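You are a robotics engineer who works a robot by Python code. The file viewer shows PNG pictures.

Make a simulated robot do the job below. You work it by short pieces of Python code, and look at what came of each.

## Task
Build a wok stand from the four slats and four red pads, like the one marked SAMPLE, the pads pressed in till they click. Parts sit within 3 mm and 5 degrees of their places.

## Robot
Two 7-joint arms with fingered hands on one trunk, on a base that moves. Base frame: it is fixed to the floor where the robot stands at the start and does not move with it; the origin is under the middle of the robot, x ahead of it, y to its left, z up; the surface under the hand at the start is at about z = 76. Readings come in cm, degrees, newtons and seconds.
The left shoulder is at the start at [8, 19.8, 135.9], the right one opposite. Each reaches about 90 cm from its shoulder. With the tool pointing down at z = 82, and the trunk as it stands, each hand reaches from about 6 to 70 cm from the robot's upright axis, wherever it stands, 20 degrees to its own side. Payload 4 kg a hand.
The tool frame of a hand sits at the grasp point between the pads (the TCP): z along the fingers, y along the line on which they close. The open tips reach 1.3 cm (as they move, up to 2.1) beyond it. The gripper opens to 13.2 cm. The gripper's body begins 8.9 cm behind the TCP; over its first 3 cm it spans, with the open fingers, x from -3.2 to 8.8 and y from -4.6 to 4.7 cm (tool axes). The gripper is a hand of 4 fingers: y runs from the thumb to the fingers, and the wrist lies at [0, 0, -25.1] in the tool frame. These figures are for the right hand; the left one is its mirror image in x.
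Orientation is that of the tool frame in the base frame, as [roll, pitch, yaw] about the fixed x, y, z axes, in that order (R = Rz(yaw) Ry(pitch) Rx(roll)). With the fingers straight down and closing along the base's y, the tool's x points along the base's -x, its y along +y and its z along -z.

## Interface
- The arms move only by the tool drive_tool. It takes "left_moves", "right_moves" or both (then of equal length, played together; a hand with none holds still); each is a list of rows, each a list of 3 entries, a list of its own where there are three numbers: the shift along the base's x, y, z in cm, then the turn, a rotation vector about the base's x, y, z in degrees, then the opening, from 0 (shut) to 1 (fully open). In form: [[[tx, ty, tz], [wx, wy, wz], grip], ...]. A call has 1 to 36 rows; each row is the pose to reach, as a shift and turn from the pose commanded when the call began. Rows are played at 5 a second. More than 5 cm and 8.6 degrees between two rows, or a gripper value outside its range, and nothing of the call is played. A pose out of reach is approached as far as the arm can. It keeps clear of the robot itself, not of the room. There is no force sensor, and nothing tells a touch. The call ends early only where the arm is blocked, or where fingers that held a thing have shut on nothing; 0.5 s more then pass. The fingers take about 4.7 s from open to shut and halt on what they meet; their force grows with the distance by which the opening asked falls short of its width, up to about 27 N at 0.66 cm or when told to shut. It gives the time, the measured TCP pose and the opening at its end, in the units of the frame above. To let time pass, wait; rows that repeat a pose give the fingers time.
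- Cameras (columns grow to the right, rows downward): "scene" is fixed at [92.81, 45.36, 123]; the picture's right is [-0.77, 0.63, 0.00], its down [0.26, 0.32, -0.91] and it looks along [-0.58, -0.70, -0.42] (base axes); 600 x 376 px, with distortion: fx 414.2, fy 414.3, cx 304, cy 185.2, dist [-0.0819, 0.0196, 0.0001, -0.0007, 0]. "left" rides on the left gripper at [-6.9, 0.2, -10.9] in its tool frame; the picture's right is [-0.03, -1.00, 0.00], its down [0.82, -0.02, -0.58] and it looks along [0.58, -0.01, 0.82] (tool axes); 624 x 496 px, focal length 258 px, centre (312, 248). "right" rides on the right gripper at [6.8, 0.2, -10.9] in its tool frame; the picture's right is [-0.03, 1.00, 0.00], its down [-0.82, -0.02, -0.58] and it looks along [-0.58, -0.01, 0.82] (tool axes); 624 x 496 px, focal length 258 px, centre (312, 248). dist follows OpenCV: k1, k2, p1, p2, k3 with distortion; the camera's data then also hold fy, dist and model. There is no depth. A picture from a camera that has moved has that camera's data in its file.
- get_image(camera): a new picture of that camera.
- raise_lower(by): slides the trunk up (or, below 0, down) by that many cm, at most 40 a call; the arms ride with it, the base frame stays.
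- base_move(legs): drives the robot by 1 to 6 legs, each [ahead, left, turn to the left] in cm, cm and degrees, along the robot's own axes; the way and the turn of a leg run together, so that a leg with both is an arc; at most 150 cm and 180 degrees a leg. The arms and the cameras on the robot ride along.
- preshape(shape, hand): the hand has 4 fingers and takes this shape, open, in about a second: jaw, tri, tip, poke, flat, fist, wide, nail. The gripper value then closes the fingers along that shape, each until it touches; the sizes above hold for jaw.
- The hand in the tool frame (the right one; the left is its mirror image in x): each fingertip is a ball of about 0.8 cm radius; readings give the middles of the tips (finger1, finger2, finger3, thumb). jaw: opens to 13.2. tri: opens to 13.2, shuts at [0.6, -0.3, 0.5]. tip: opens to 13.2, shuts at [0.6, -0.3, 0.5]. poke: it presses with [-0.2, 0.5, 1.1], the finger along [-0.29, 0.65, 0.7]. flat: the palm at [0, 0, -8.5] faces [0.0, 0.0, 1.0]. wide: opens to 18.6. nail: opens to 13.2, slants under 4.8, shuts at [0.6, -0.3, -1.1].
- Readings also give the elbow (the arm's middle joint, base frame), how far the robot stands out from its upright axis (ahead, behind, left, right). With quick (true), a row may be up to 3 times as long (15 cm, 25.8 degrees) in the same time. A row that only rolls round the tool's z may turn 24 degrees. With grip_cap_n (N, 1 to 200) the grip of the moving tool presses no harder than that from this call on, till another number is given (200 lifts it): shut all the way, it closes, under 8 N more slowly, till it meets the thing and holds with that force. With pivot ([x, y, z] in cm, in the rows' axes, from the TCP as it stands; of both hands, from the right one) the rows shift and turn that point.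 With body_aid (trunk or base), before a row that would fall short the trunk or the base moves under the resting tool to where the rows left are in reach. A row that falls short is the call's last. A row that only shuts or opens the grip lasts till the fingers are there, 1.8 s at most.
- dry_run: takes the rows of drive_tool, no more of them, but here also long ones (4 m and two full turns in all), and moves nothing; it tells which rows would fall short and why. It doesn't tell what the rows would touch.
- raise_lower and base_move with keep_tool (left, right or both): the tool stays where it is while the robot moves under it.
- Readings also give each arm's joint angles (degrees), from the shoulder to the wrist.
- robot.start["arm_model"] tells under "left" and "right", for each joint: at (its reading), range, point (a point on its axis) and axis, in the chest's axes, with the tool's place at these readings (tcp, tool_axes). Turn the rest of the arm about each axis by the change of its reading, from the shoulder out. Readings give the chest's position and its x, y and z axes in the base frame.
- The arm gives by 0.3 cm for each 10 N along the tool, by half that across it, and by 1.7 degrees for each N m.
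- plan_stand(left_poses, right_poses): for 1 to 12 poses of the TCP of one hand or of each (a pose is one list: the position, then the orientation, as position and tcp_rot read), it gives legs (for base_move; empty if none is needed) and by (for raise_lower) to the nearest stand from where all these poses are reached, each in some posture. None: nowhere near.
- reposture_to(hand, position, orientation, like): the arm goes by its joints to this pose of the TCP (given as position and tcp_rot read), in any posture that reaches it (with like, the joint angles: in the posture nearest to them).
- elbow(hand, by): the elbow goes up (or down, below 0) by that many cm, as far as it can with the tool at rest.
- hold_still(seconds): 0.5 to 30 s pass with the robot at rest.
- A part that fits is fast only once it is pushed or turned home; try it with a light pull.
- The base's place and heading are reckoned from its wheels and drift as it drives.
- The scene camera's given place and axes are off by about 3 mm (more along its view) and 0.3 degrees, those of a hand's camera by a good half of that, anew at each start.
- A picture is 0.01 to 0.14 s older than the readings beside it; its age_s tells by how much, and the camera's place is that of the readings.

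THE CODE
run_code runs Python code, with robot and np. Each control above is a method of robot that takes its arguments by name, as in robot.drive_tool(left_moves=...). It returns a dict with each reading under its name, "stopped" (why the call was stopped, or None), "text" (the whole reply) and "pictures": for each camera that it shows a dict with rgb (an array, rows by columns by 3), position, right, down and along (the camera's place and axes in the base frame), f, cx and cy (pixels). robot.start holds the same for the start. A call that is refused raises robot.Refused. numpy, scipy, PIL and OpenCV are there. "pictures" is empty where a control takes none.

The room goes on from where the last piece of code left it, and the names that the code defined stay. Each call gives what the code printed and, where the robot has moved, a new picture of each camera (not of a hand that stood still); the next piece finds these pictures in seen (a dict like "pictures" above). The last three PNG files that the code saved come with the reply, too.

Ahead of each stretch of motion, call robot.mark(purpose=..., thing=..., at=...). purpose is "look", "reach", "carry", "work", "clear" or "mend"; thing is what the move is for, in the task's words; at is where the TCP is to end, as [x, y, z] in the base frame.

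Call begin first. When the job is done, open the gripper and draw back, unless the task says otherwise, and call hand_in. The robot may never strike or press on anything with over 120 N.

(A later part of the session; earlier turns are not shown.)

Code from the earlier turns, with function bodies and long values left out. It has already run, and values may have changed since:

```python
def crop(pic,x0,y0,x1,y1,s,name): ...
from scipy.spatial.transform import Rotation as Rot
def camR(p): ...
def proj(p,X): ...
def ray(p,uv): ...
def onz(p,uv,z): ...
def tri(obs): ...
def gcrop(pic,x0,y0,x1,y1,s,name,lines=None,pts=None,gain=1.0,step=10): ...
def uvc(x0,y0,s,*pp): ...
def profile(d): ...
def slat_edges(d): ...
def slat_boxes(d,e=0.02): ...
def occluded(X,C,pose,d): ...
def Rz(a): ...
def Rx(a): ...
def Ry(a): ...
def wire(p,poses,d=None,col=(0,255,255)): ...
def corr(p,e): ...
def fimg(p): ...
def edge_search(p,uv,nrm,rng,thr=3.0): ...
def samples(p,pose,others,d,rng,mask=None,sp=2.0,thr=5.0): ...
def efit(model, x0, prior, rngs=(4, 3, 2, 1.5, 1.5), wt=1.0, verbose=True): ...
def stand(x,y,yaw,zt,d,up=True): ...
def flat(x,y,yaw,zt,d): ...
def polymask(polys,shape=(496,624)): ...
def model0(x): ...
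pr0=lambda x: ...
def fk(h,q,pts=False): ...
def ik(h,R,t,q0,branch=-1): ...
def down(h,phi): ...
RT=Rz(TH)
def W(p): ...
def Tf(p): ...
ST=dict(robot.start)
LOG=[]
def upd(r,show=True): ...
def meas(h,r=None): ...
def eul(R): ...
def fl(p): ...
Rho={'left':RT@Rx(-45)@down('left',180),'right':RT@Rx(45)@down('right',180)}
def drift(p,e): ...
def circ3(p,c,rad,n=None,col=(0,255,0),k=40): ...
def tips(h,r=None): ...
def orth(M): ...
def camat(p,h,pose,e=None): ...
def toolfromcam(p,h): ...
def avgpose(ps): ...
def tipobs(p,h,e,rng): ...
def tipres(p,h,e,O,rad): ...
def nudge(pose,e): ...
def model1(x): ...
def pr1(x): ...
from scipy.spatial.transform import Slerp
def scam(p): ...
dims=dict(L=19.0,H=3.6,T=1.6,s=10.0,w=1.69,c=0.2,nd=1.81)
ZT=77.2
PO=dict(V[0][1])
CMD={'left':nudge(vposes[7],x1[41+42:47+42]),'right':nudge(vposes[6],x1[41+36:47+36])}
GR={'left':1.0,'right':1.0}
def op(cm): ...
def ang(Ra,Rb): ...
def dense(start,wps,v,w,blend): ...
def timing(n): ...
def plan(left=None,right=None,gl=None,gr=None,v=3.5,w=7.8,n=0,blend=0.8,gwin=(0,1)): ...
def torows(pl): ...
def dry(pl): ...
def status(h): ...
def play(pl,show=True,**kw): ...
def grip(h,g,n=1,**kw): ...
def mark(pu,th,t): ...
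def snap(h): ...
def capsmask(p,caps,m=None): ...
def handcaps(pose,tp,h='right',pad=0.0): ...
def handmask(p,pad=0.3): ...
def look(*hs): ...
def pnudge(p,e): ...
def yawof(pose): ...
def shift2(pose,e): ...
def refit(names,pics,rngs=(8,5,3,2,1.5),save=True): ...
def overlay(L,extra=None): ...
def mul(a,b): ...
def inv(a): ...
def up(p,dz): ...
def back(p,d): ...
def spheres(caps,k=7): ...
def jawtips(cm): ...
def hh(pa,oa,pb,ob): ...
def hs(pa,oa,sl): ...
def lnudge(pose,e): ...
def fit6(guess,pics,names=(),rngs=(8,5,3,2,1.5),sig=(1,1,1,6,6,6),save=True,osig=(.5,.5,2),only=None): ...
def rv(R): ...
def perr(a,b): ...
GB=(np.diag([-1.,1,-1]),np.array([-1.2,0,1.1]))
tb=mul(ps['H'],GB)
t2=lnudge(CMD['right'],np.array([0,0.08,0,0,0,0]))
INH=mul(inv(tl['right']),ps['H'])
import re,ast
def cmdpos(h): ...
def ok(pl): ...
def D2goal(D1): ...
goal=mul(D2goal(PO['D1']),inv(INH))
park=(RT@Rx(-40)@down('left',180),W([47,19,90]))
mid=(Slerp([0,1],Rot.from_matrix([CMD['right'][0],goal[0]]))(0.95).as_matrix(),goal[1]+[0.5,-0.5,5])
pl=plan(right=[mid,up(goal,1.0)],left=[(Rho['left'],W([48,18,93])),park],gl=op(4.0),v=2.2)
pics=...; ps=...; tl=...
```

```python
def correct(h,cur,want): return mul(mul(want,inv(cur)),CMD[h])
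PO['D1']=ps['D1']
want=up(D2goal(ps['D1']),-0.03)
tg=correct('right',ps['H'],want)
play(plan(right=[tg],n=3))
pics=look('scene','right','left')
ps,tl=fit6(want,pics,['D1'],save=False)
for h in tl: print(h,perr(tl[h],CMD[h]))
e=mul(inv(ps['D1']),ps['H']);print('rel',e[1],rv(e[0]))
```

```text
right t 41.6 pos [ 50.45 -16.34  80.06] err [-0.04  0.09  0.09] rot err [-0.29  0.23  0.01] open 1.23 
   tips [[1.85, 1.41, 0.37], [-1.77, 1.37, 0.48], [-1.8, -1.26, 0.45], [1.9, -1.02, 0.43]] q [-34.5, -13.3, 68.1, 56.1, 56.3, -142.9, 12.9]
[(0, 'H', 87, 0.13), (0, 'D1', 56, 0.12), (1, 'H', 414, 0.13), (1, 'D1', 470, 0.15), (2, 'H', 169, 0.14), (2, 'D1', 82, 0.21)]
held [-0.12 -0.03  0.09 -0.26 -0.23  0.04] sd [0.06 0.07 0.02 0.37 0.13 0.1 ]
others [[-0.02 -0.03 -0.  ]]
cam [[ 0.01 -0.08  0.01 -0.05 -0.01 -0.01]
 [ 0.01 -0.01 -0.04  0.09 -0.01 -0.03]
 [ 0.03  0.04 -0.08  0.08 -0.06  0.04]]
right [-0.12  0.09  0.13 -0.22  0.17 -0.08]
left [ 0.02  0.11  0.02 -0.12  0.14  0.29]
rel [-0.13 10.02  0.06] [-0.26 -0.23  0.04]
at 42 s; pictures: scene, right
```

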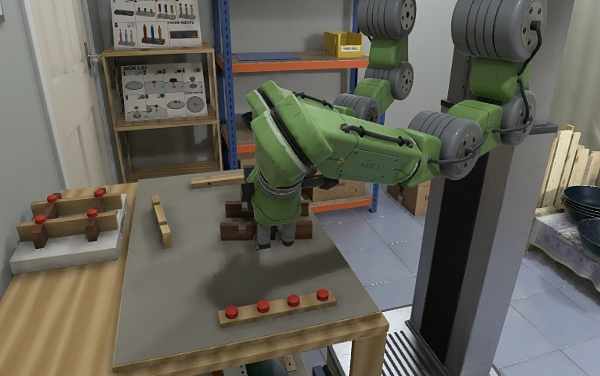

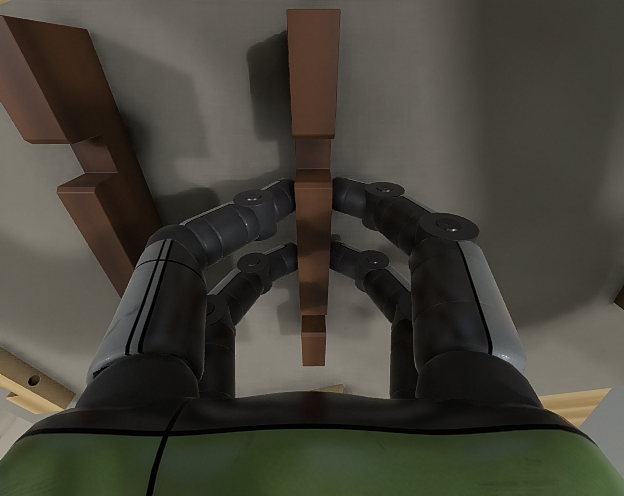

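```python
PO['D1']=ps['D1']
tg=(CMD['right'][0],CMD['right'][1]+ps['D1'][0]@np.array([0.1,-0.01,-0.07]))
play(plan(right=[tg],n=1),False)
R,t=PO['L1'];gA=t+R[:,0]*5.4;RA=down('right',yawof(PO['L1'])+180)
mark('clear','dark slat',up(CMD['right'],6)[1])
grip('right',op(3.0))
tg=np.r_[gA[:2],81.0]
pl=plan(right=[up(CMD['right'],6.5),(RA,np.r_[gA[:2],86.0]),(RA,tg)],gr=op(5.2),v=3.2,blend=0.6)
print([round(float(min(hs(p[:2],p[2]*13.2,ps['H']),hs(p[:2],p[2]*13.2,ps['D1']))),1) for p in pl['right']])
if ok(pl):
    mark('reach','light slat lying flat',np.r_[gA[:2],78.65]);play(pl)
    PO['D2']=D2goal(PO['D1'])
    res=refit(['D1','D2','L1'],look('scene','right','left'))
    e=mul(inv(res['D1']),res['D2']);print('rel',e[1],rv(e[0]))
```

```text
right t 43.4 pos [ 50.66 -16.43  79.76] err [ 0.1   0.07 -0.14] rot err [-0.23  0.32 -0.09] open 3.13 
   tips [[1.88, 2.32, 0.51], [-1.75, 2.3, 0.56], [-1.78, -2.29, 0.44], [1.88, -2.18, 0.55]] q [-34.3, -13.0, 67.5, 56.2, 56.0, -142.4, 12.3]
[0.5, 1.9, 3.7, 4.1, 4.2, 4.1, 4.2, 4.1, 4.6, 6.4, 8.5, 10.7, 12.9, 13.7, 13.3, 13.0]
right t 47.1 pos [ 48.56 -49.66  81.14] err [-0.11  0.02  0.14] rot err [ 0.   -0.    0.05] open 5.04 
   tips [[1.86, 3.29, 0.48], [-1.82, 3.42, 0.47], [-1.78, -3.34, 0.44], [1.93, -3.33, 0.66]] q [9.3, 1.9, 55.3, 54.6, 58.5, -145.9, -41.5]
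[(0, 'D1', 55, 0.12), (0, 'D2', 86, 0.13), (0, 'L1', 67, 0.22), (1, 'L1', 343, 0.13), (2, 'D1', 272, 0.24), (2, 'D2', 322, 0.17), (2, 'L1', 190, 0.12)]
shift [[ 0.06  0.04  0.03]
 [ 0.01  0.05  0.04]
 [-0.04 -0.06  0.03]] sd [[0.07 0.07 0.26]
 [0.07 0.07 0.19]
 [0.08 0.08 0.13]] 
cam [[-0.02 -0.03  0.02 -0.01  0.   -0.01]
 [-0.02 -0.03 -0.03  0.01  0.01  0.02]
 [ 0.01  0.07  0.03  0.14 -0.02  0.03]]
rel [-0.04  9.98  0.  ] [0.   0.   0.01]
at 47 s; pictures: scene, right, o0.png, o1.png, o2.png
```

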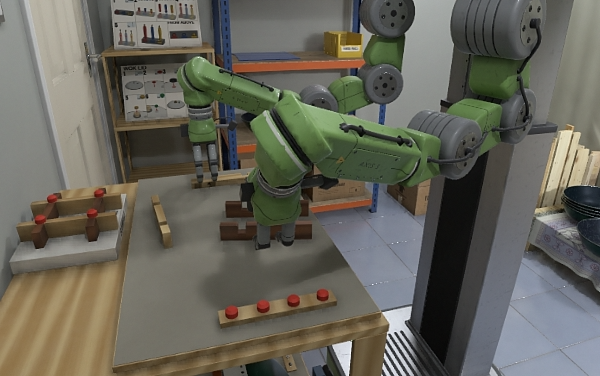

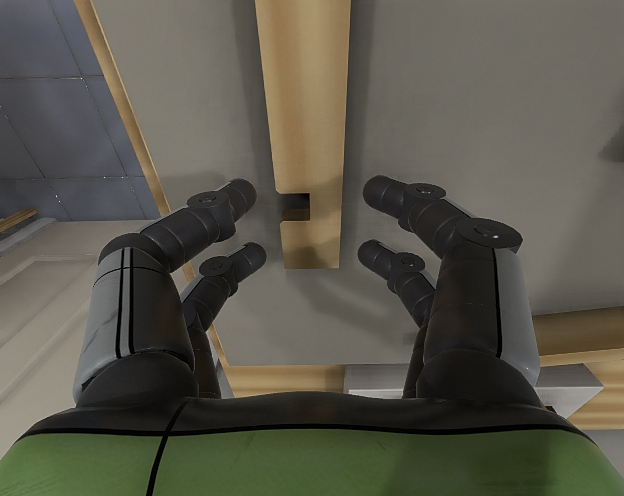

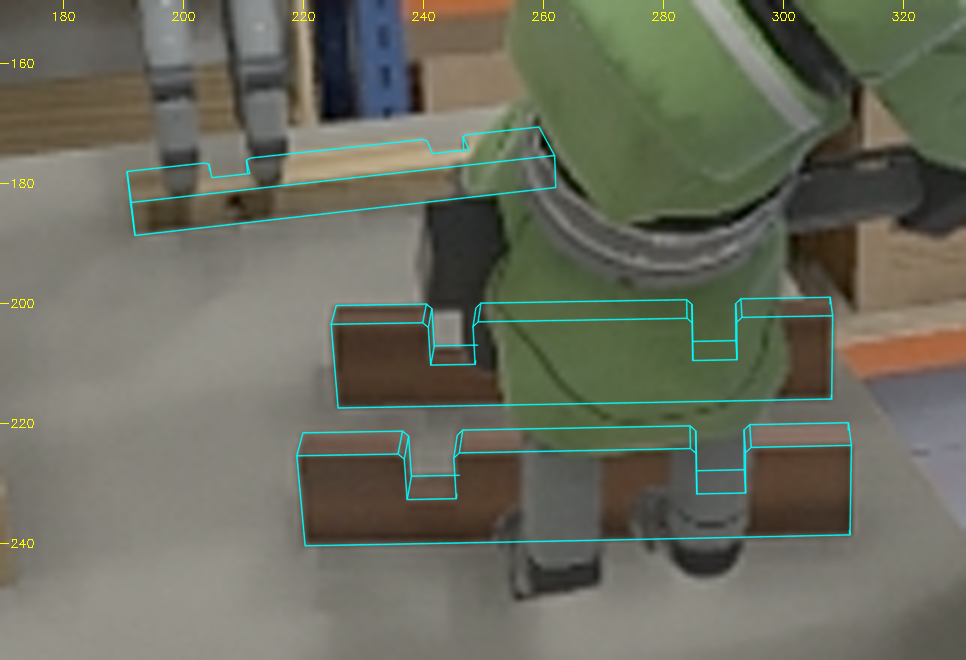

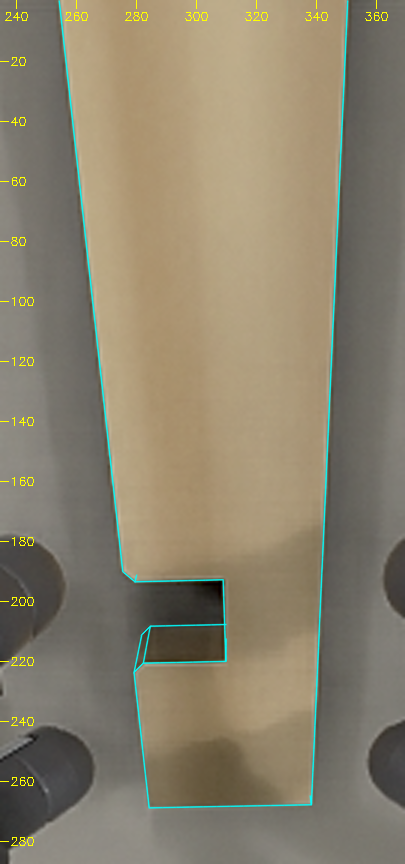

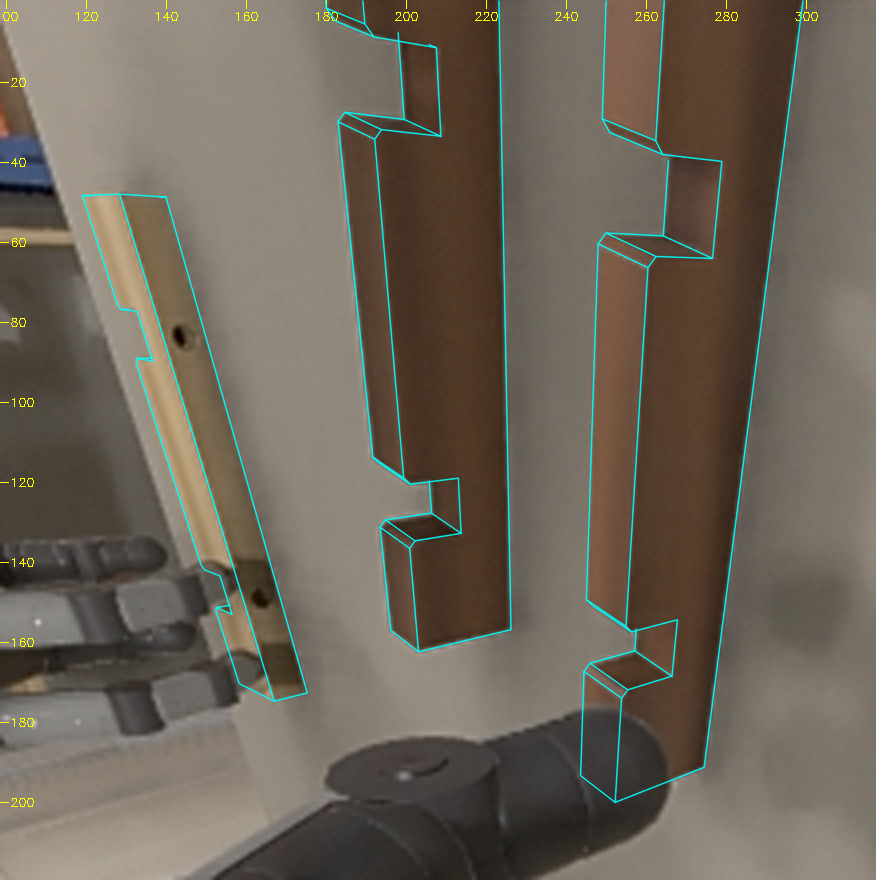

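```python
PO.update(res)
R,t=PO['L1'];gA=t+R[:,0]*5.45
tg=np.r_[gA[:2],78.62]
mark('reach','light slat lying flat',tg)
play(plan(right=[(RA,tg)],n=3),False)
grip('right',0.0,grip_cap_n=20)
INH=mul(inv(CMD['right']),PO['L1']);print(INH)
GB=(np.eye(3),np.array([-0.8,0,-1.1]))
HOa=(Rho['right'],W([51+5.4,2,90])-Rho['right'][:,2]*0.62)
pre=back(mul(mul(HOa,INH),GB),5.5)
pl=plan(right=[up(CMD['right'],6),(Slerp([0,1],Rot.from_matrix([RA,HOa[0]]))(0.5).as_matrix(),W([55,-14,88.5])),HOa],left=[pre],v=3.0)
print(len(pl['left']),[round(float(min(hh(a[:2],3.6,b[:2],4),hs(b[:2],4,mul(a[:2],INH)))),1) for a,b in zip(pl['right'],pl['left'])])
if 2.9<ST['right_opening']<3.8 and ok(pl):
    mark('carry','light slat',HOa[1]);r=play(pl)
    del PO['L1']
    pics=look('scene','right','left')
    ps,tl=fit6(mul(pics[1]['tool'],INH),pics)
    for h in tl: print(h,perr(tl[h],CMD[h]))
    tb=mul(ps['H'],GB);print(perr(tb,CMD['left']),hh(tl['right'],3.2,tb,4),hh(tl['right'],5,tb,1.3))
```

```text
right t 49.9 pos [ 48.54 -49.71  78.7 ] err [-0.14  0.05  0.08] rot err [-0.04 -0.09  0.15] open 2.98 
   tips [[1.8, 2.5, 0.55], [-1.79, 2.54, 0.51], [-1.74, -2.15, 0.56], [1.76, -2.05, 0.54]] q [9.4, 2.6, 50.5, 56.4, 54.7, -140.9, -45.6]
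(array([[-1.,  0., -0.],
       [ 0.,  0., -1.],
       [ 0., -1., -0.]]), array([ 5.45, -0.  ,  0.62]))
14 [37.2, 36.0, 34.0, 31.1, 27.8, 24.5, 21.2, 17.9, 14.4, 10.9, 7.4, 4.2, 2.0, 1.3]
left t 53.2 pos [ 58.1  -16.83  94.8 ] err [-0.02  0.03  0.13] rot err [-0.08  0.06  0.48] open 4.02 
   tips [[-1.81, 2.86, 0.5], [1.83, 2.72, 0.58], [1.76, -2.77, 0.49], [-1.79, -2.78, 0.49]] q [6.3, -13.9, 81.6, 49.3, 109.2, -147.1, -14.2]
right t 53.2 pos [ 61.93 -24.01  90.59] err [-0.01 -0.04  0.15] rot err [-0.29  0.34  0.  ] open 2.97 
   tips [[1.8, 2.5, 0.55], [-1.79, 2.54, 0.51], [-1.74, -2.15, 0.56], [1.9, -2.13, 0.48]] q [-4.3, 3.4, 69.2, 34.7, 88.5, -123.8, -31.9]
[(0, 'H', 60, 0.12), (1, 'H', 304, 0.25), (2, 'H', 245, 0.06)]
held [ 0.04 -0.12 -0.14 -0.2  -0.02  0.41] sd [0.06 0.06 0.07 0.53 0.13 0.11]
cam [[-0.01 -0.07 -0.   -0.04  0.01 -0.01]
 [-0.03 -0.04  0.    0.    0.01  0.01]
 [ 0.04  0.07 -0.07  0.01 -0.01  0.  ]]
right [-0.   -0.06  0.15 -0.21  0.3   0.08]
left [ 0.04  0.04  0.04 -0.13  0.06  0.48]
[-1.35 -3.47 -3.72 -0.5   0.11 -0.23] 0.29634048070921226 0.3106566282781624
at 53 s; pictures: scene, right, left, o0.png, o1.png, o2.png
```

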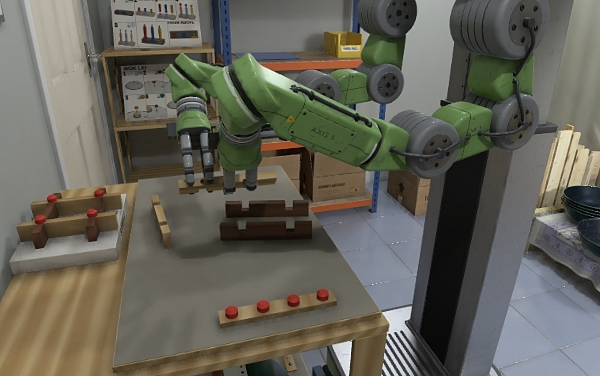

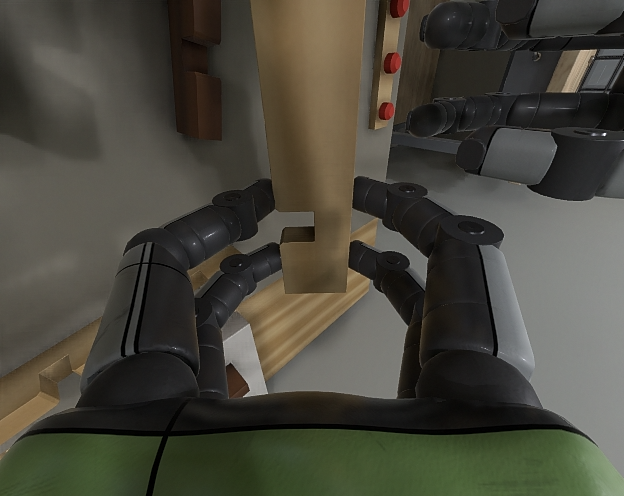

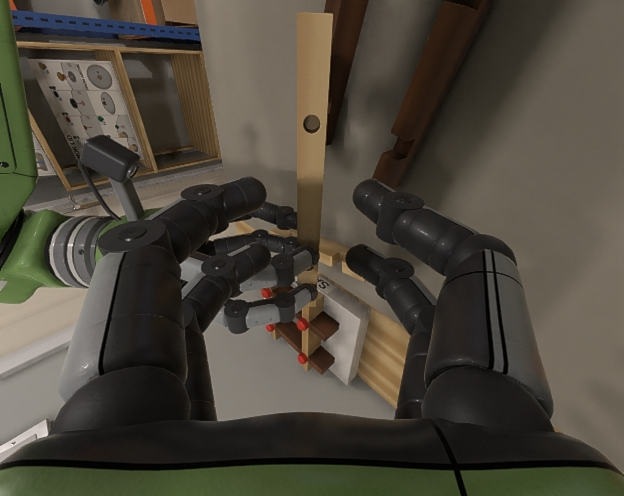

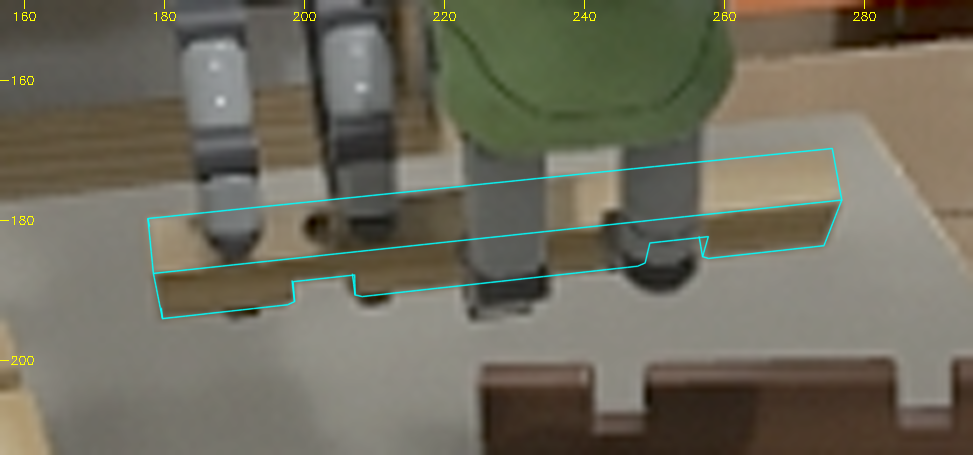

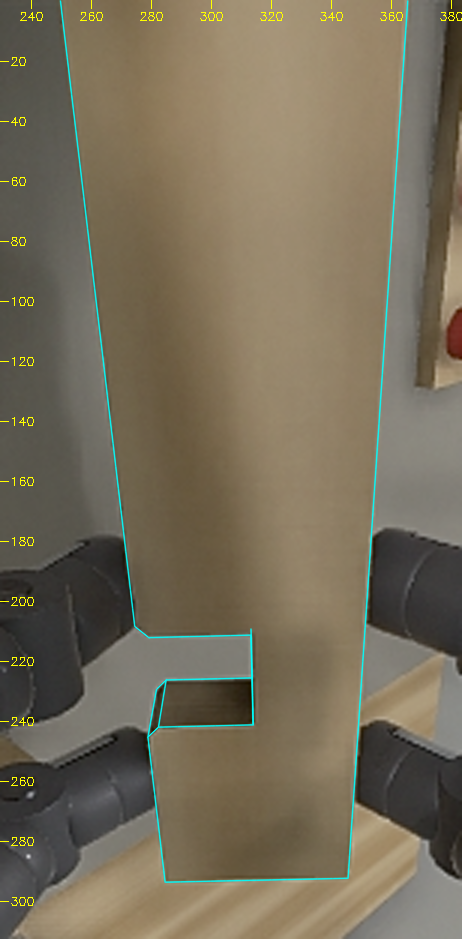

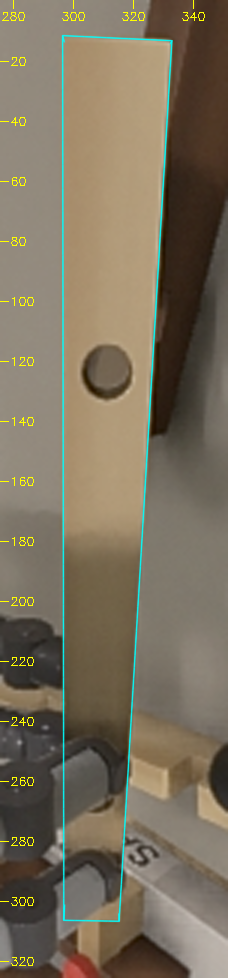

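```python
GB=(np.eye(3),np.array([-0.9,0,-1.15]))
HP=ps['H'];tb=correct('left',tl['left'],mul(HP,GB))
pl=plan(left=[back(tb,2.5),tb],v=1.5,blend=0.5)
if ok(pl):
    mark('reach','light slat',tb[1]);r=play(pl)
    pics=look('scene','right','left')
    ps,tl=fit6(HP,pics,save=False)
    e=mul(inv(tl['left']),mul(ps['H'],GB));print('needed in tool',e[1],rv(e[0]))
    gcrop(pics[1],150,0,624,300,3,'a.png',gain=1.4,step=50)
```

```text
left t 55.3 pos [ 56.71 -20.33  90.81] err [ 0.06 -0.04 -0.13] rot err [-0.43  0.1   0.68] open 4.02 
   tips [[-1.81, 2.86, 0.5], [1.83, 2.72, 0.58], [1.76, -2.77, 0.49], [-1.79, -2.78, 0.49]] q [1.6, -14.1, 72.9, 55.5, 100.2, -136.8, -21.7]
[(0, 'H', 58, 0.12), (1, 'H', 231, 0.13), (2, 'H', 272, 0.12)]
held [-0.02 -0.01  0.11  0.06  0.08  0.03] sd [0.08 0.06 0.07 0.53 0.14 0.11]
cam [[-0.01 -0.04 -0.   -0.02  0.01 -0.  ]
 [-0.03 -0.03 -0.05 -0.   -0.    0.01]
 [ 0.02  0.05  0.01 -0.   -0.01 -0.01]]
needed in tool [-0.03  0.08  0.09] [ 0.31 -0.18  0.05]
at 55 s; pictures: scene, left, a.png
```

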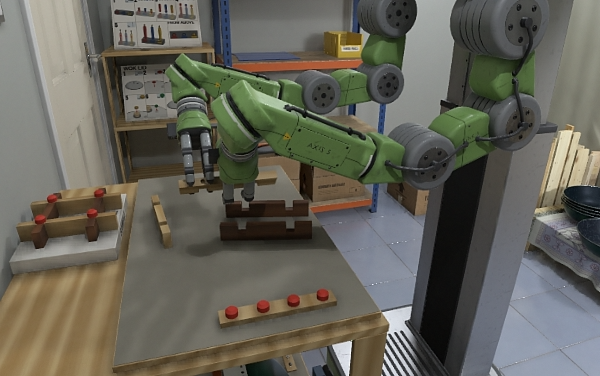

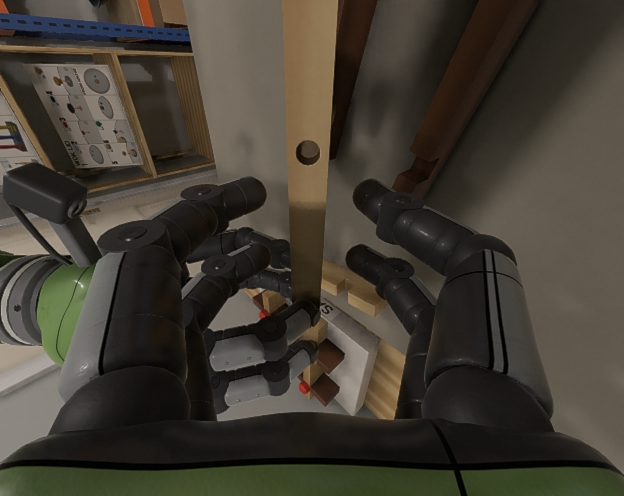

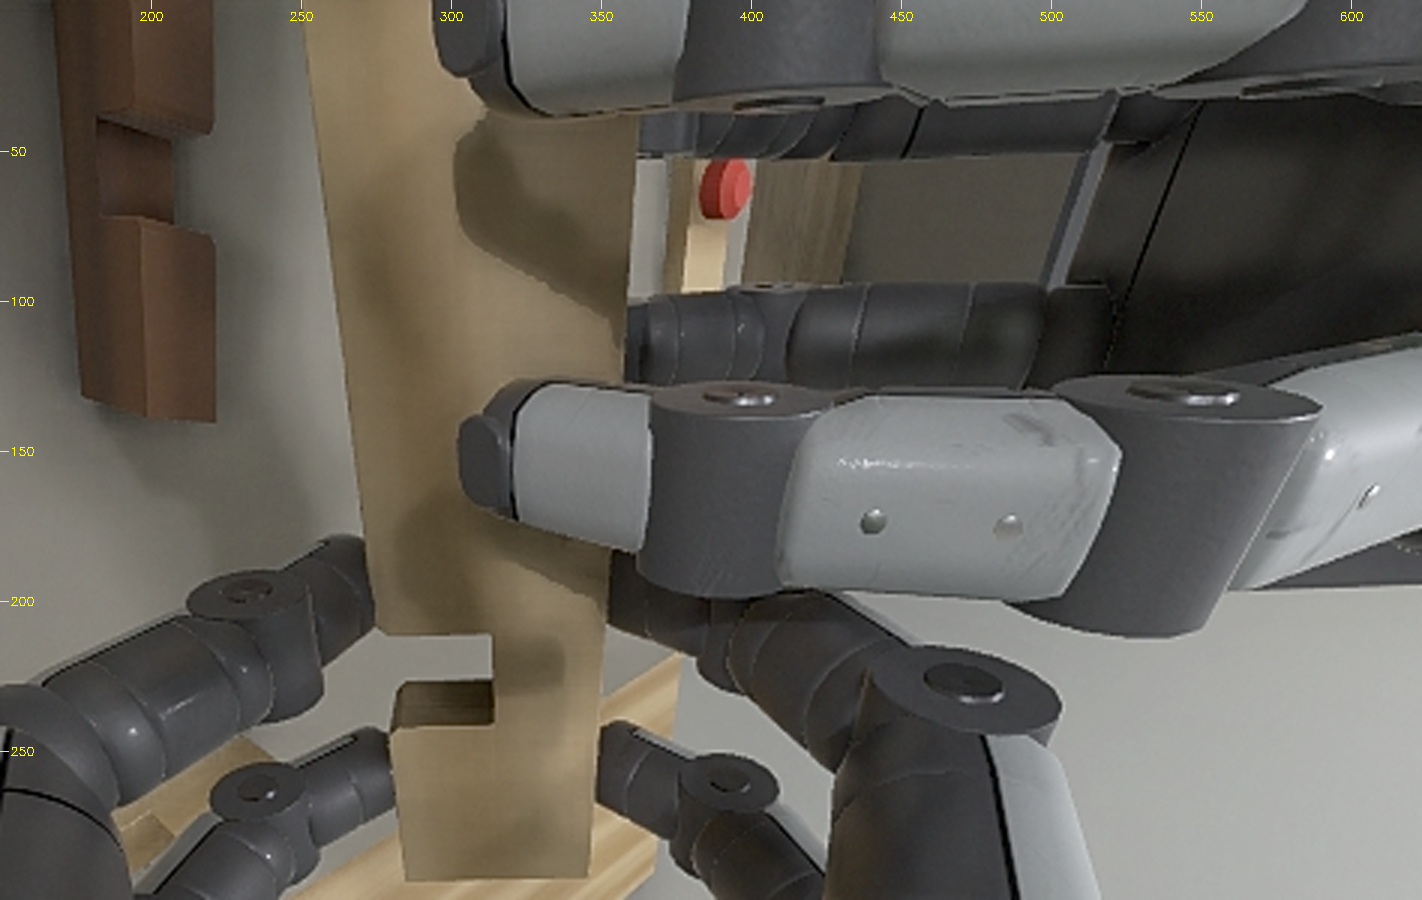

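```python
mark('reach','light slat',CMD['left'][1])
grip('left',0.0,grip_cap_n=25)
assert 0.9<ST['left_opening']<1.8
mark('clear','light slat',back(CMD['right'],7)[1])
grip('right',op(5.0))
pics=look('scene','right','left')
ps,tl=fit6(ps['H'],pics)
for h in tl: print(h,perr(tl[h],CMD[h]))
INH=mul(inv(tl['left']),ps['H']);print(INH[1],rv(INH[0]))
def frame(D1,D2):
    a=[mul(D,(np.eye(3),np.array([s,0,0])))[1] for D in(D1,D2) for s in(-5,5)]
    return a
def Lgoal(D1,D2,s):
    a=D1[1]+D1[0][:,0]*s;b=D2[1]+D2[0][:,0]*s;x=(b-a)/np.linalg.norm(b-a);z=np.array([0,0,-1.])
    return np.c_[x,np.cross(z,x),z],(a+b)/2
want=Lgoal(PO['D1'],PO['D2'],-5)
goal=correct('left',ps['H'],want)
R,t=PO['L2'];gA=t-R[:,0]*5.3;RA=down('right',yawof(PO['L2'])+180)
def sl(Ra,Rb,s): return Slerp([0,1],Rot.from_matrix([Ra,Rb]))(s).as_matrix()
def delay(L,h,n): return [CMD[h]+(GR[h],)]*n+L
def merge(**k):
    n=max(len(v) for v in k.values());return {h:v+[v[-1]]*(n-len(v)) for h,v in k.items()}
pr=plan(right=[back(CMD['right'],7),(sl(CMD['right'][0],RA,.45),W([61,-13,93])),(RA,np.r_[gA[:2],87])],gr=op(3.6),gwin=(.4,1),v=3.2)['right']
pll=plan(left=[up(goal,8),up(goal,4.6)],v=2.5)['left']
pl=merge(right=pr,left=delay(pll,'left',4))
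print(len(pl['left']),[round(float(min(hh(a[:2],a[2]*13.2,b[:2],1.2),hs(a[:2],a[2]*13.2,mul(b[:2],INH)))),1) for a,b in zip(pl['right'],pl['left'])])
corn=np.array([[a,b,c] for a in(-9.5,9.5) for b in(-.8,.8) for c in(-1.8,1.8)])
print([round(float((corn@mul(b[:2],INH)[0].T+mul(b[:2],INH)[1])[:,2].min()),1) for b in pl['left']])
print(ok(pl))
```

```text
left t 57.3 pos [ 56.74 -20.36  90.79] err [ 0.09 -0.07 -0.15] rot err [-0.43  0.1   0.58] open 1.06 
   tips [[-1.88, 1.42, 0.49], [1.76, 1.45, 0.5], [1.77, -1.27, 0.3], [-1.77, -1.17, 0.52]] q [1.6, -13.9, 72.8, 55.3, 100.2, -136.8, -21.7]
right t 58.6 pos [ 61.89 -24.05  90.57] err [-0.05 -0.08  0.13] rot err [ 0.08  0.18 -0.1 ] open 4.99 
   tips [[1.84, 3.59, 0.53], [-1.79, 3.37, 0.51], [-1.74, -3.33, 0.54], [1.9, -3.29, 0.51]] q [-4.2, 3.2, 69.2, 34.8, 88.6, -123.6, -32.0]
[(0, 'H', 56, 0.12), (1, 'H', 310, 0.15), (2, 'H', 205, 0.12)]
held [ 0.    0.02 -0.09  0.23  0.34 -0.36] sd [0.08 0.06 0.07 0.56 0.13 0.11]
cam [[-0.01 -0.04 -0.   -0.02  0.01 -0.  ]
 [-0.02 -0.03 -0.05 -0.   -0.    0.01]
 [ 0.02  0.05  0.01 -0.   -0.01 -0.01]]
right [-0.04 -0.12  0.06  0.03  0.18 -0.01]
left [ 0.11  0.06 -0.02 -0.42  0.01  0.67]
[0.82 0.09 1.17] [ 0.55  0.17 -0.31]
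19 [0.5, 0.8, 2.1, 3.6, 5.2, 6.9, 8.9, 10.9, 12.6, 13.5, 14.2, 14.9, 15.6, 16.3, 16.9, 17.6, 18.1, 18.4, 18.5]
[88.3, 88.3, 88.3, 88.3, 88.0, 87.4, 86.8, 86.2, 85.7, 85.3, 85.0, 84.8, 84.7, 84.7, 84.7, 84.6, 83.8, 82.4, 81.6]
True
at 59 s; pictures: scene, right, left, o0.png, o1.png, o2.png
```

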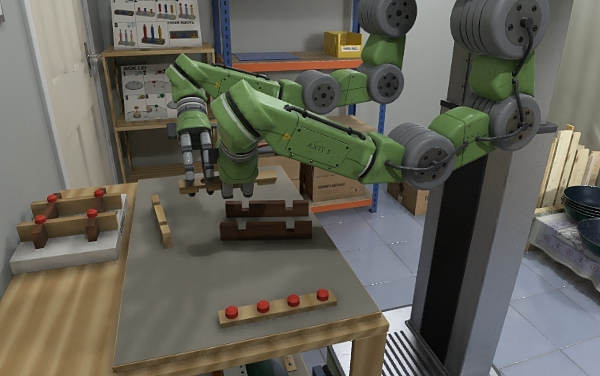

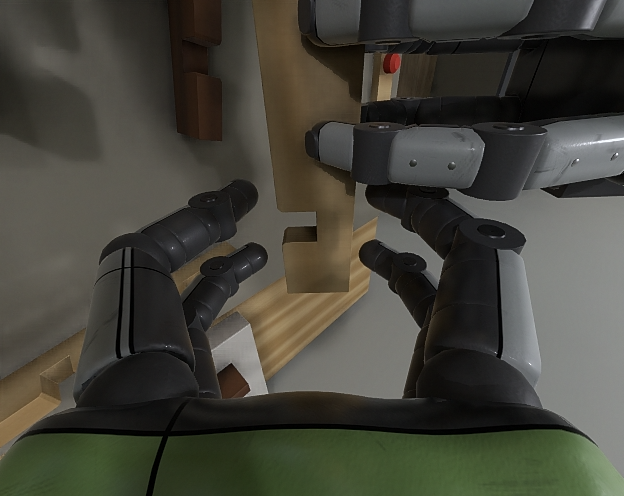

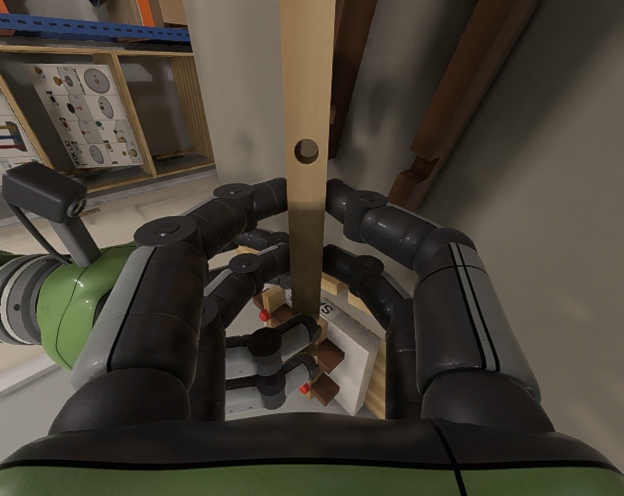

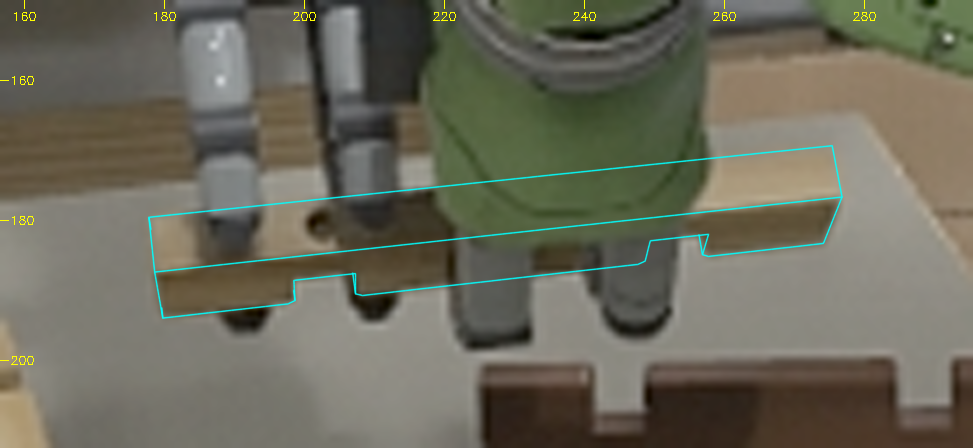

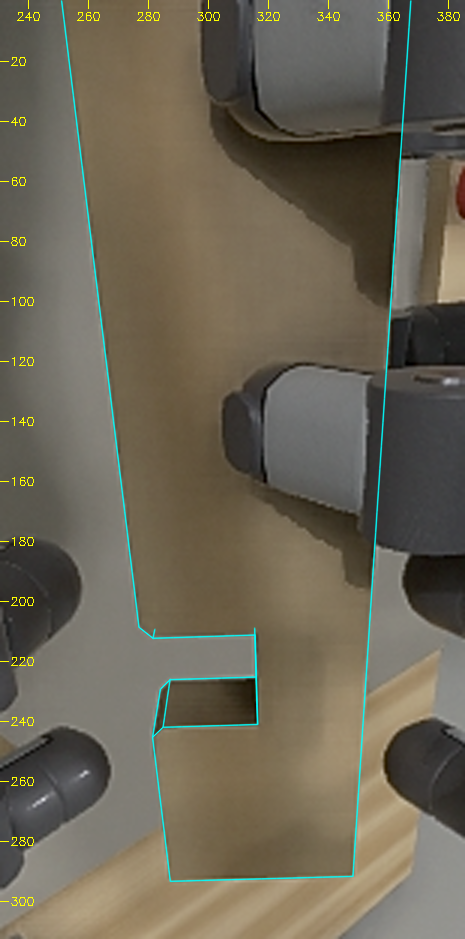

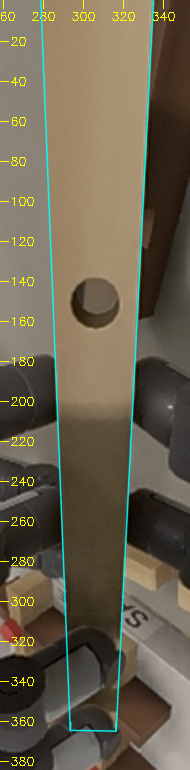

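```python
mark('carry','light slat',goal[1]);play(pl)
pics=look('scene','right','left')
ps,tl=fit6(mul(pics[2]['tool'],INH),pics,['D1','D2'],sig=(.15,.15,.15,.5,.5,.5),osig=(.1,.1,.2),rngs=(5,3,2,1.5))
for h in tl: print(h,perr(tl[h],CMD[h]))
want=Lgoal(ps['D1'],ps['D2'],-5)
e=mul(inv(want),ps['H']);print('rel',e[1],rv(e[0]))
e=mul(inv(tl['left']),ps['H']);print('inh',e[1],rv(e[0]))
e=mul(inv(ps['D1']),ps['D2']);print('D',e[1],rv(e[0]))
```

```text
right t 63.1 pos [ 66.04 -40.41  87.11] err [ 0.08 -0.17  0.11] rot err [-0.1   0.02  0.16] open 3.53 
   tips [[1.8, 2.58, 0.43], [-1.82, 2.52, 0.51], [-1.82, -2.6, 0.53], [1.9, -2.64, 0.68]] q [-7.7, 40.9, 35.6, 28.6, 48.8, -132.9, -132.5]
left t 63.1 pos [ 44.14 -18.79  84.61] err [ 0.07  0.03 -0.11] rot err [ 0.16 -0.54  0.37] open 1.07 
   tips [[-1.88, 1.42, 0.49], [1.76, 1.45, 0.5], [1.77, -1.27, 0.3], [-1.78, -1.1, 0.45]] q [-34.5, -33.1, 87.2, 61.6, 65.1, -153.8, 86.2]
[(0, 'H', 65, 0.14), (0, 'D1', 111, 0.12), (0, 'D2', 146, 0.12), (1, 'H', 44, 0.14), (1, 'D1', 180, 0.12), (2, 'H', 282, 0.13), (2, 'D1', 511, 0.14), (2, 'D2', 4, 0.13)]
held [-0.02 -0.06  0.08  0.16 -0.1  -0.08] sd [0.06 0.05 0.02 0.45 0.19 0.09]
others [[ 0.05  0.05 -0.04]
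 [ 0.01  0.02  0.  ]]
cam [[-0.03 -0.02  0.   -0.01  0.01 -0.01]
 [ 0.04 -0.01 -0.04 -0.04 -0.01 -0.04]
 [-0.09 -0.04 -0.08  0.02 -0.02  0.06]]
right [ 0.08 -0.18  0.04 -0.12  0.02  0.08]
left [ 0.04 -0.02 -0.09  0.18 -0.54  0.39]
rel [-0.05  0.12 -4.45] [ 0.22 -0.24  0.08]
inh [0.89 0.08 1.17] [ 0.71  0.05 -0.33]
D [-0.07  9.94  0.  ] [0.   0.   0.06]
at 63 s; pictures: scene, right, left, o0.png, o1.png, o2.png
```

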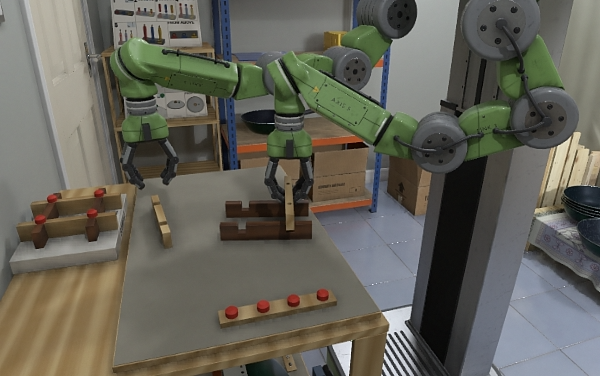

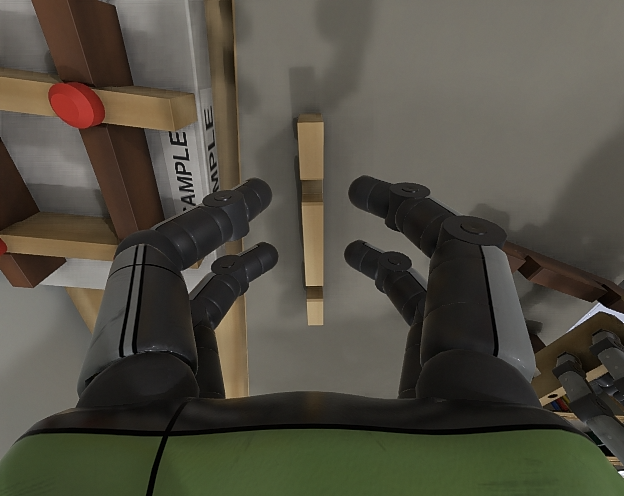

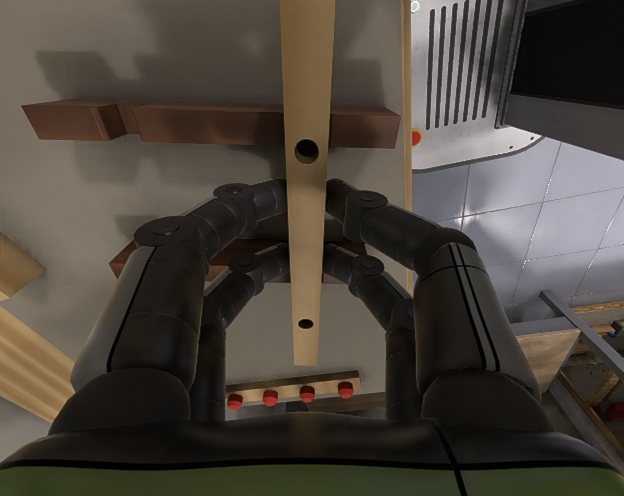

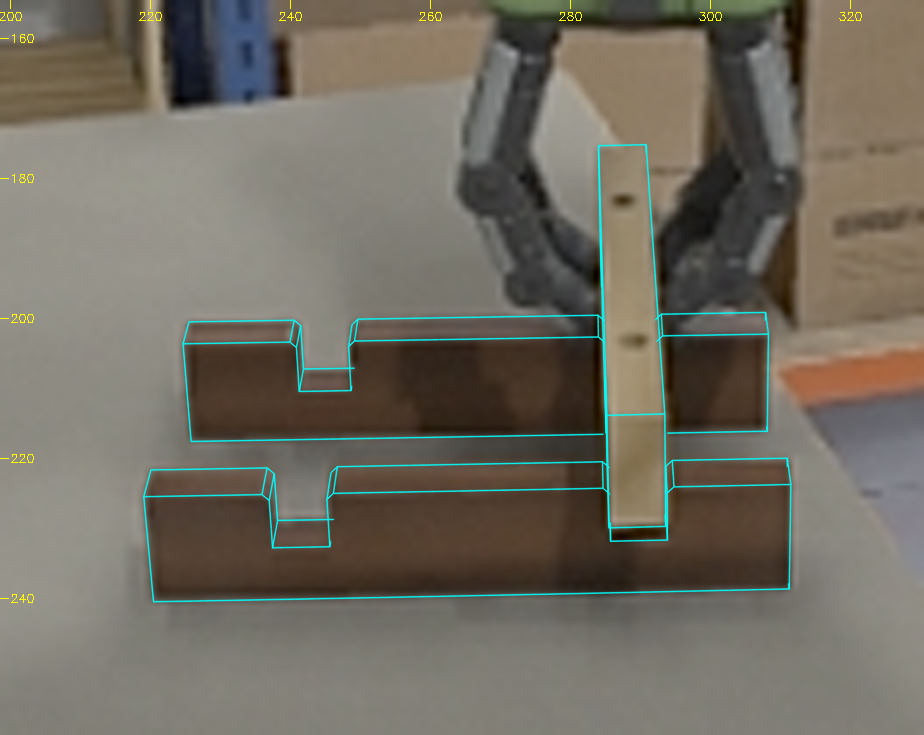

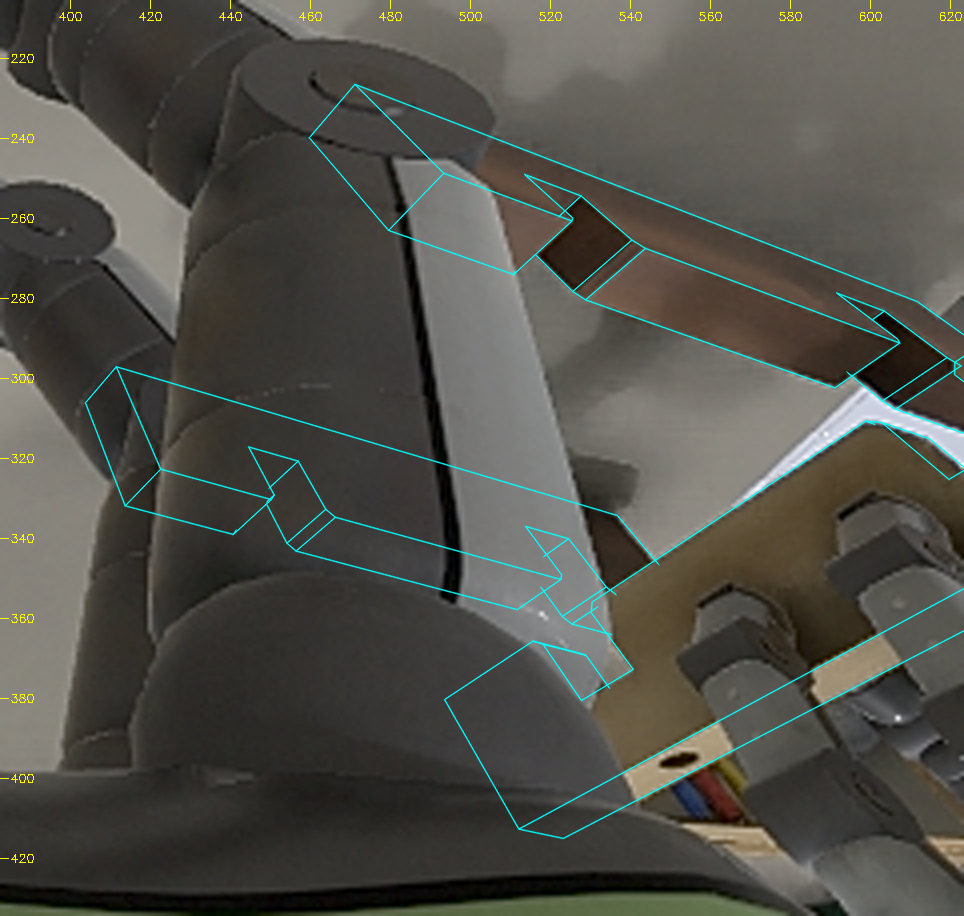

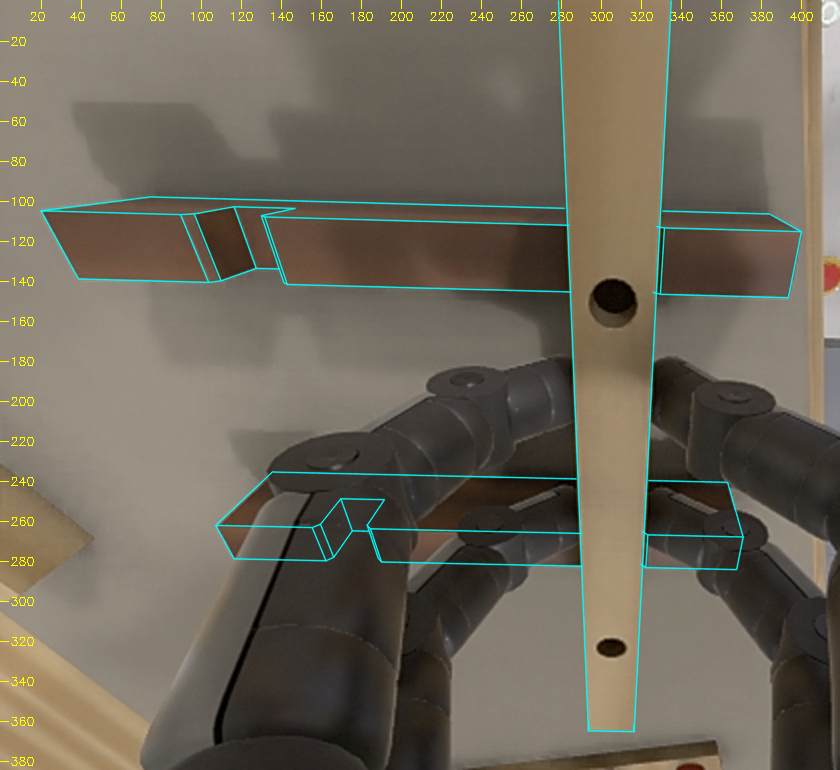

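```python
def holes(L): return np.array([[-5,0,-1.8],[5,0,-1.8]])@L[0].T+L[1]
pc=camat(pics[2],'left',tl['left']);print(proj(pc,holes(ps['H'])))
INH=mul(inv(tl['left']),ps['H'])
goal=correct('left',ps['H'],want)
play(plan(left=[up(goal,3.8),up(goal,2.25)],n=4,blend=0))
def checkL(s,save=False):
    global pics,ps,tl,want
    pics=look('scene','right','left')
    ps,tl=fit6(mul(pics[2]['tool'],INH),pics,['D1','D2'],sig=(.15,.15,.15,.5,.5,.5),osig=(.1,.1,.2),rngs=(5,3,2,1.5),save=save)
    for h in tl: print(h,perr(tl[h],CMD[h]))
    want=Lgoal(ps['D1'],ps['D2'],s)
    e=mul(inv(want),ps['H']);print('rel',e[1],rv(e[0]))
    e=mul(inv(tl['left']),ps['H']);print('inh',e[1],rv(e[0]))
    e=mul(inv(ps['D1']),ps['D2']);print('D',e[1],rv(e[0]))
checkL(-5)
pc=camat(pics[2],'left',tl['left'])
overlay([(pc,[ps[k] for k in('H','D1','D2')])],extra=lambda p:sum([circ3(p,c,0.44,ps['H'][0][:,2]) for c in holes(ps['H'])],[]))
```

```text
[[306.17 151.34]
 [305.34 323.47]]
left t 64.2 pos [ 43.97 -18.81  82.46] err [-0.03 -0.1  -0.05] rot err [ 0.1  -0.22  0.29] open 1.07 
   tips [[-1.88, 1.42, 0.49], [1.76, 1.45, 0.5], [1.77, -1.27, 0.3], [-1.78, -1.1, 0.45]] q [-34.7, -32.2, 81.7, 64.6, 61.6, -149.8, 82.9]
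[(0, 'H', 64, 0.13), (0, 'D1', 96, 0.12), (0, 'D2', 145, 0.12), (1, 'H', 53, 0.12), (1, 'D1', 143, 0.09), (2, 'H', 284, 0.12), (2, 'D1', 577, 0.12), (2, 'D2', 42, 0.13)]
held [-0.02 -0.02  0.06  0.18  0.01 -0.04] sd [0.05 0.05 0.02 0.43 0.17 0.09]
others [[ 0.02  0.06 -0.04]
 [-0.02  0.01  0.03]]
cam [[-0.04 -0.03  0.01 -0.01  0.02 -0.01]
 [ 0.02 -0.01 -0.04 -0.05 -0.03 -0.02]
 [-0.03 -0.01 -0.06  0.07  0.06  0.05]]
right [ 0.07 -0.18  0.04 -0.12  0.02  0.04]
left [-0.03 -0.07 -0.11  0.15 -0.2   0.28]
rel [-0.07 -0.01 -2.24] [ 0.35 -0.24  0.04]
inh [0.89 0.08 1.16] [ 0.8   0.04 -0.32]
D [-0.06  9.91  0.  ] [0.   0.   0.09]
at 64 s; pictures: scene, left, o0.png
```

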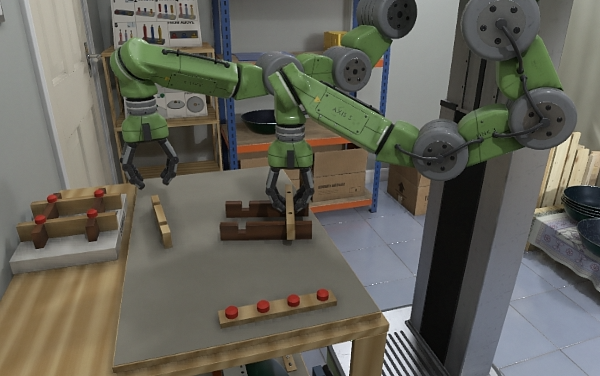

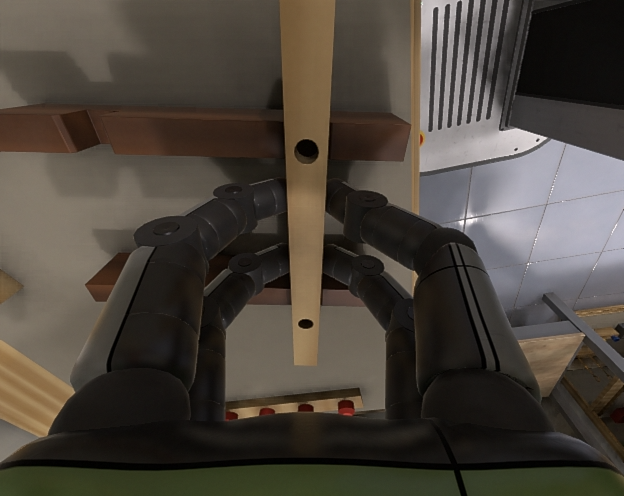

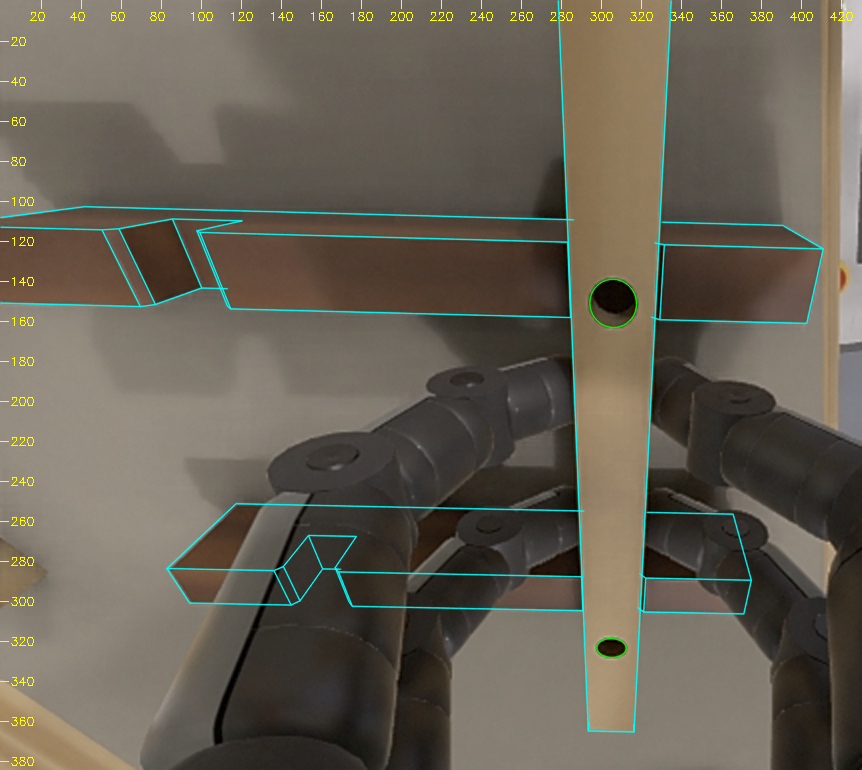

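```python
goal=correct('left',ps['H'],want)
mark('work','light slat',goal[1])
play({'left':[up(goal,z)+(0.0,) for z in(1.95,1.65,1.35,0.9,0.45,0.1,-0.15)]})
checkL(-5,True)
```

```text
left t 65.9 pos [ 43.98 -18.59  80.2 ] err [-0.06  0.06  0.08] rot err [ 0.14 -0.44  0.16] open 1.08 
   tips [[-1.88, 1.42, 0.49], [1.76, 1.45, 0.5], [1.77, -1.27, 0.3], [-1.78, -1.1, 0.45]] q [-34.8, -31.2, 75.9, 67.7, 57.2, -145.0, 78.9]
[(0, 'H', 62, 0.12), (0, 'D1', 80, 0.12), (0, 'D2', 144, 0.12), (1, 'H', 65, 0.11), (1, 'D1', 105, 0.1), (2, 'H', 282, 0.13), (2, 'D1', 661, 0.12), (2, 'D2', 136, 0.14)]
held [-0.09  0.01  0.07  0.19 -0.32 -0.04] sd [0.06 0.05 0.02 0.41 0.16 0.09]
others [[ 0.03  0.1  -0.1 ]
 [ 0.03  0.11 -0.03]]
cam [[-0.03 -0.04  0.01 -0.02  0.02  0.  ]
 [ 0.   -0.05 -0.02 -0.01  0.01 -0.  ]
 [-0.05 -0.09 -0.09  0.07  0.06  0.04]]
right [ 0.03 -0.2   0.07 -0.08  0.05  0.05]
left [-0.02  0.    0.04  0.21 -0.39  0.21]
rel [-0.01 -0.01 -0.02] [-0.1  -0.16  0.13]
inh [0.89 0.09 1.15] [ 0.81 -0.29 -0.33]
D [-0.08  9.99  0.  ] [0.   0.   0.09]
at 66 s; pictures: scene, left, o0.png, o1.png, o2.png
```

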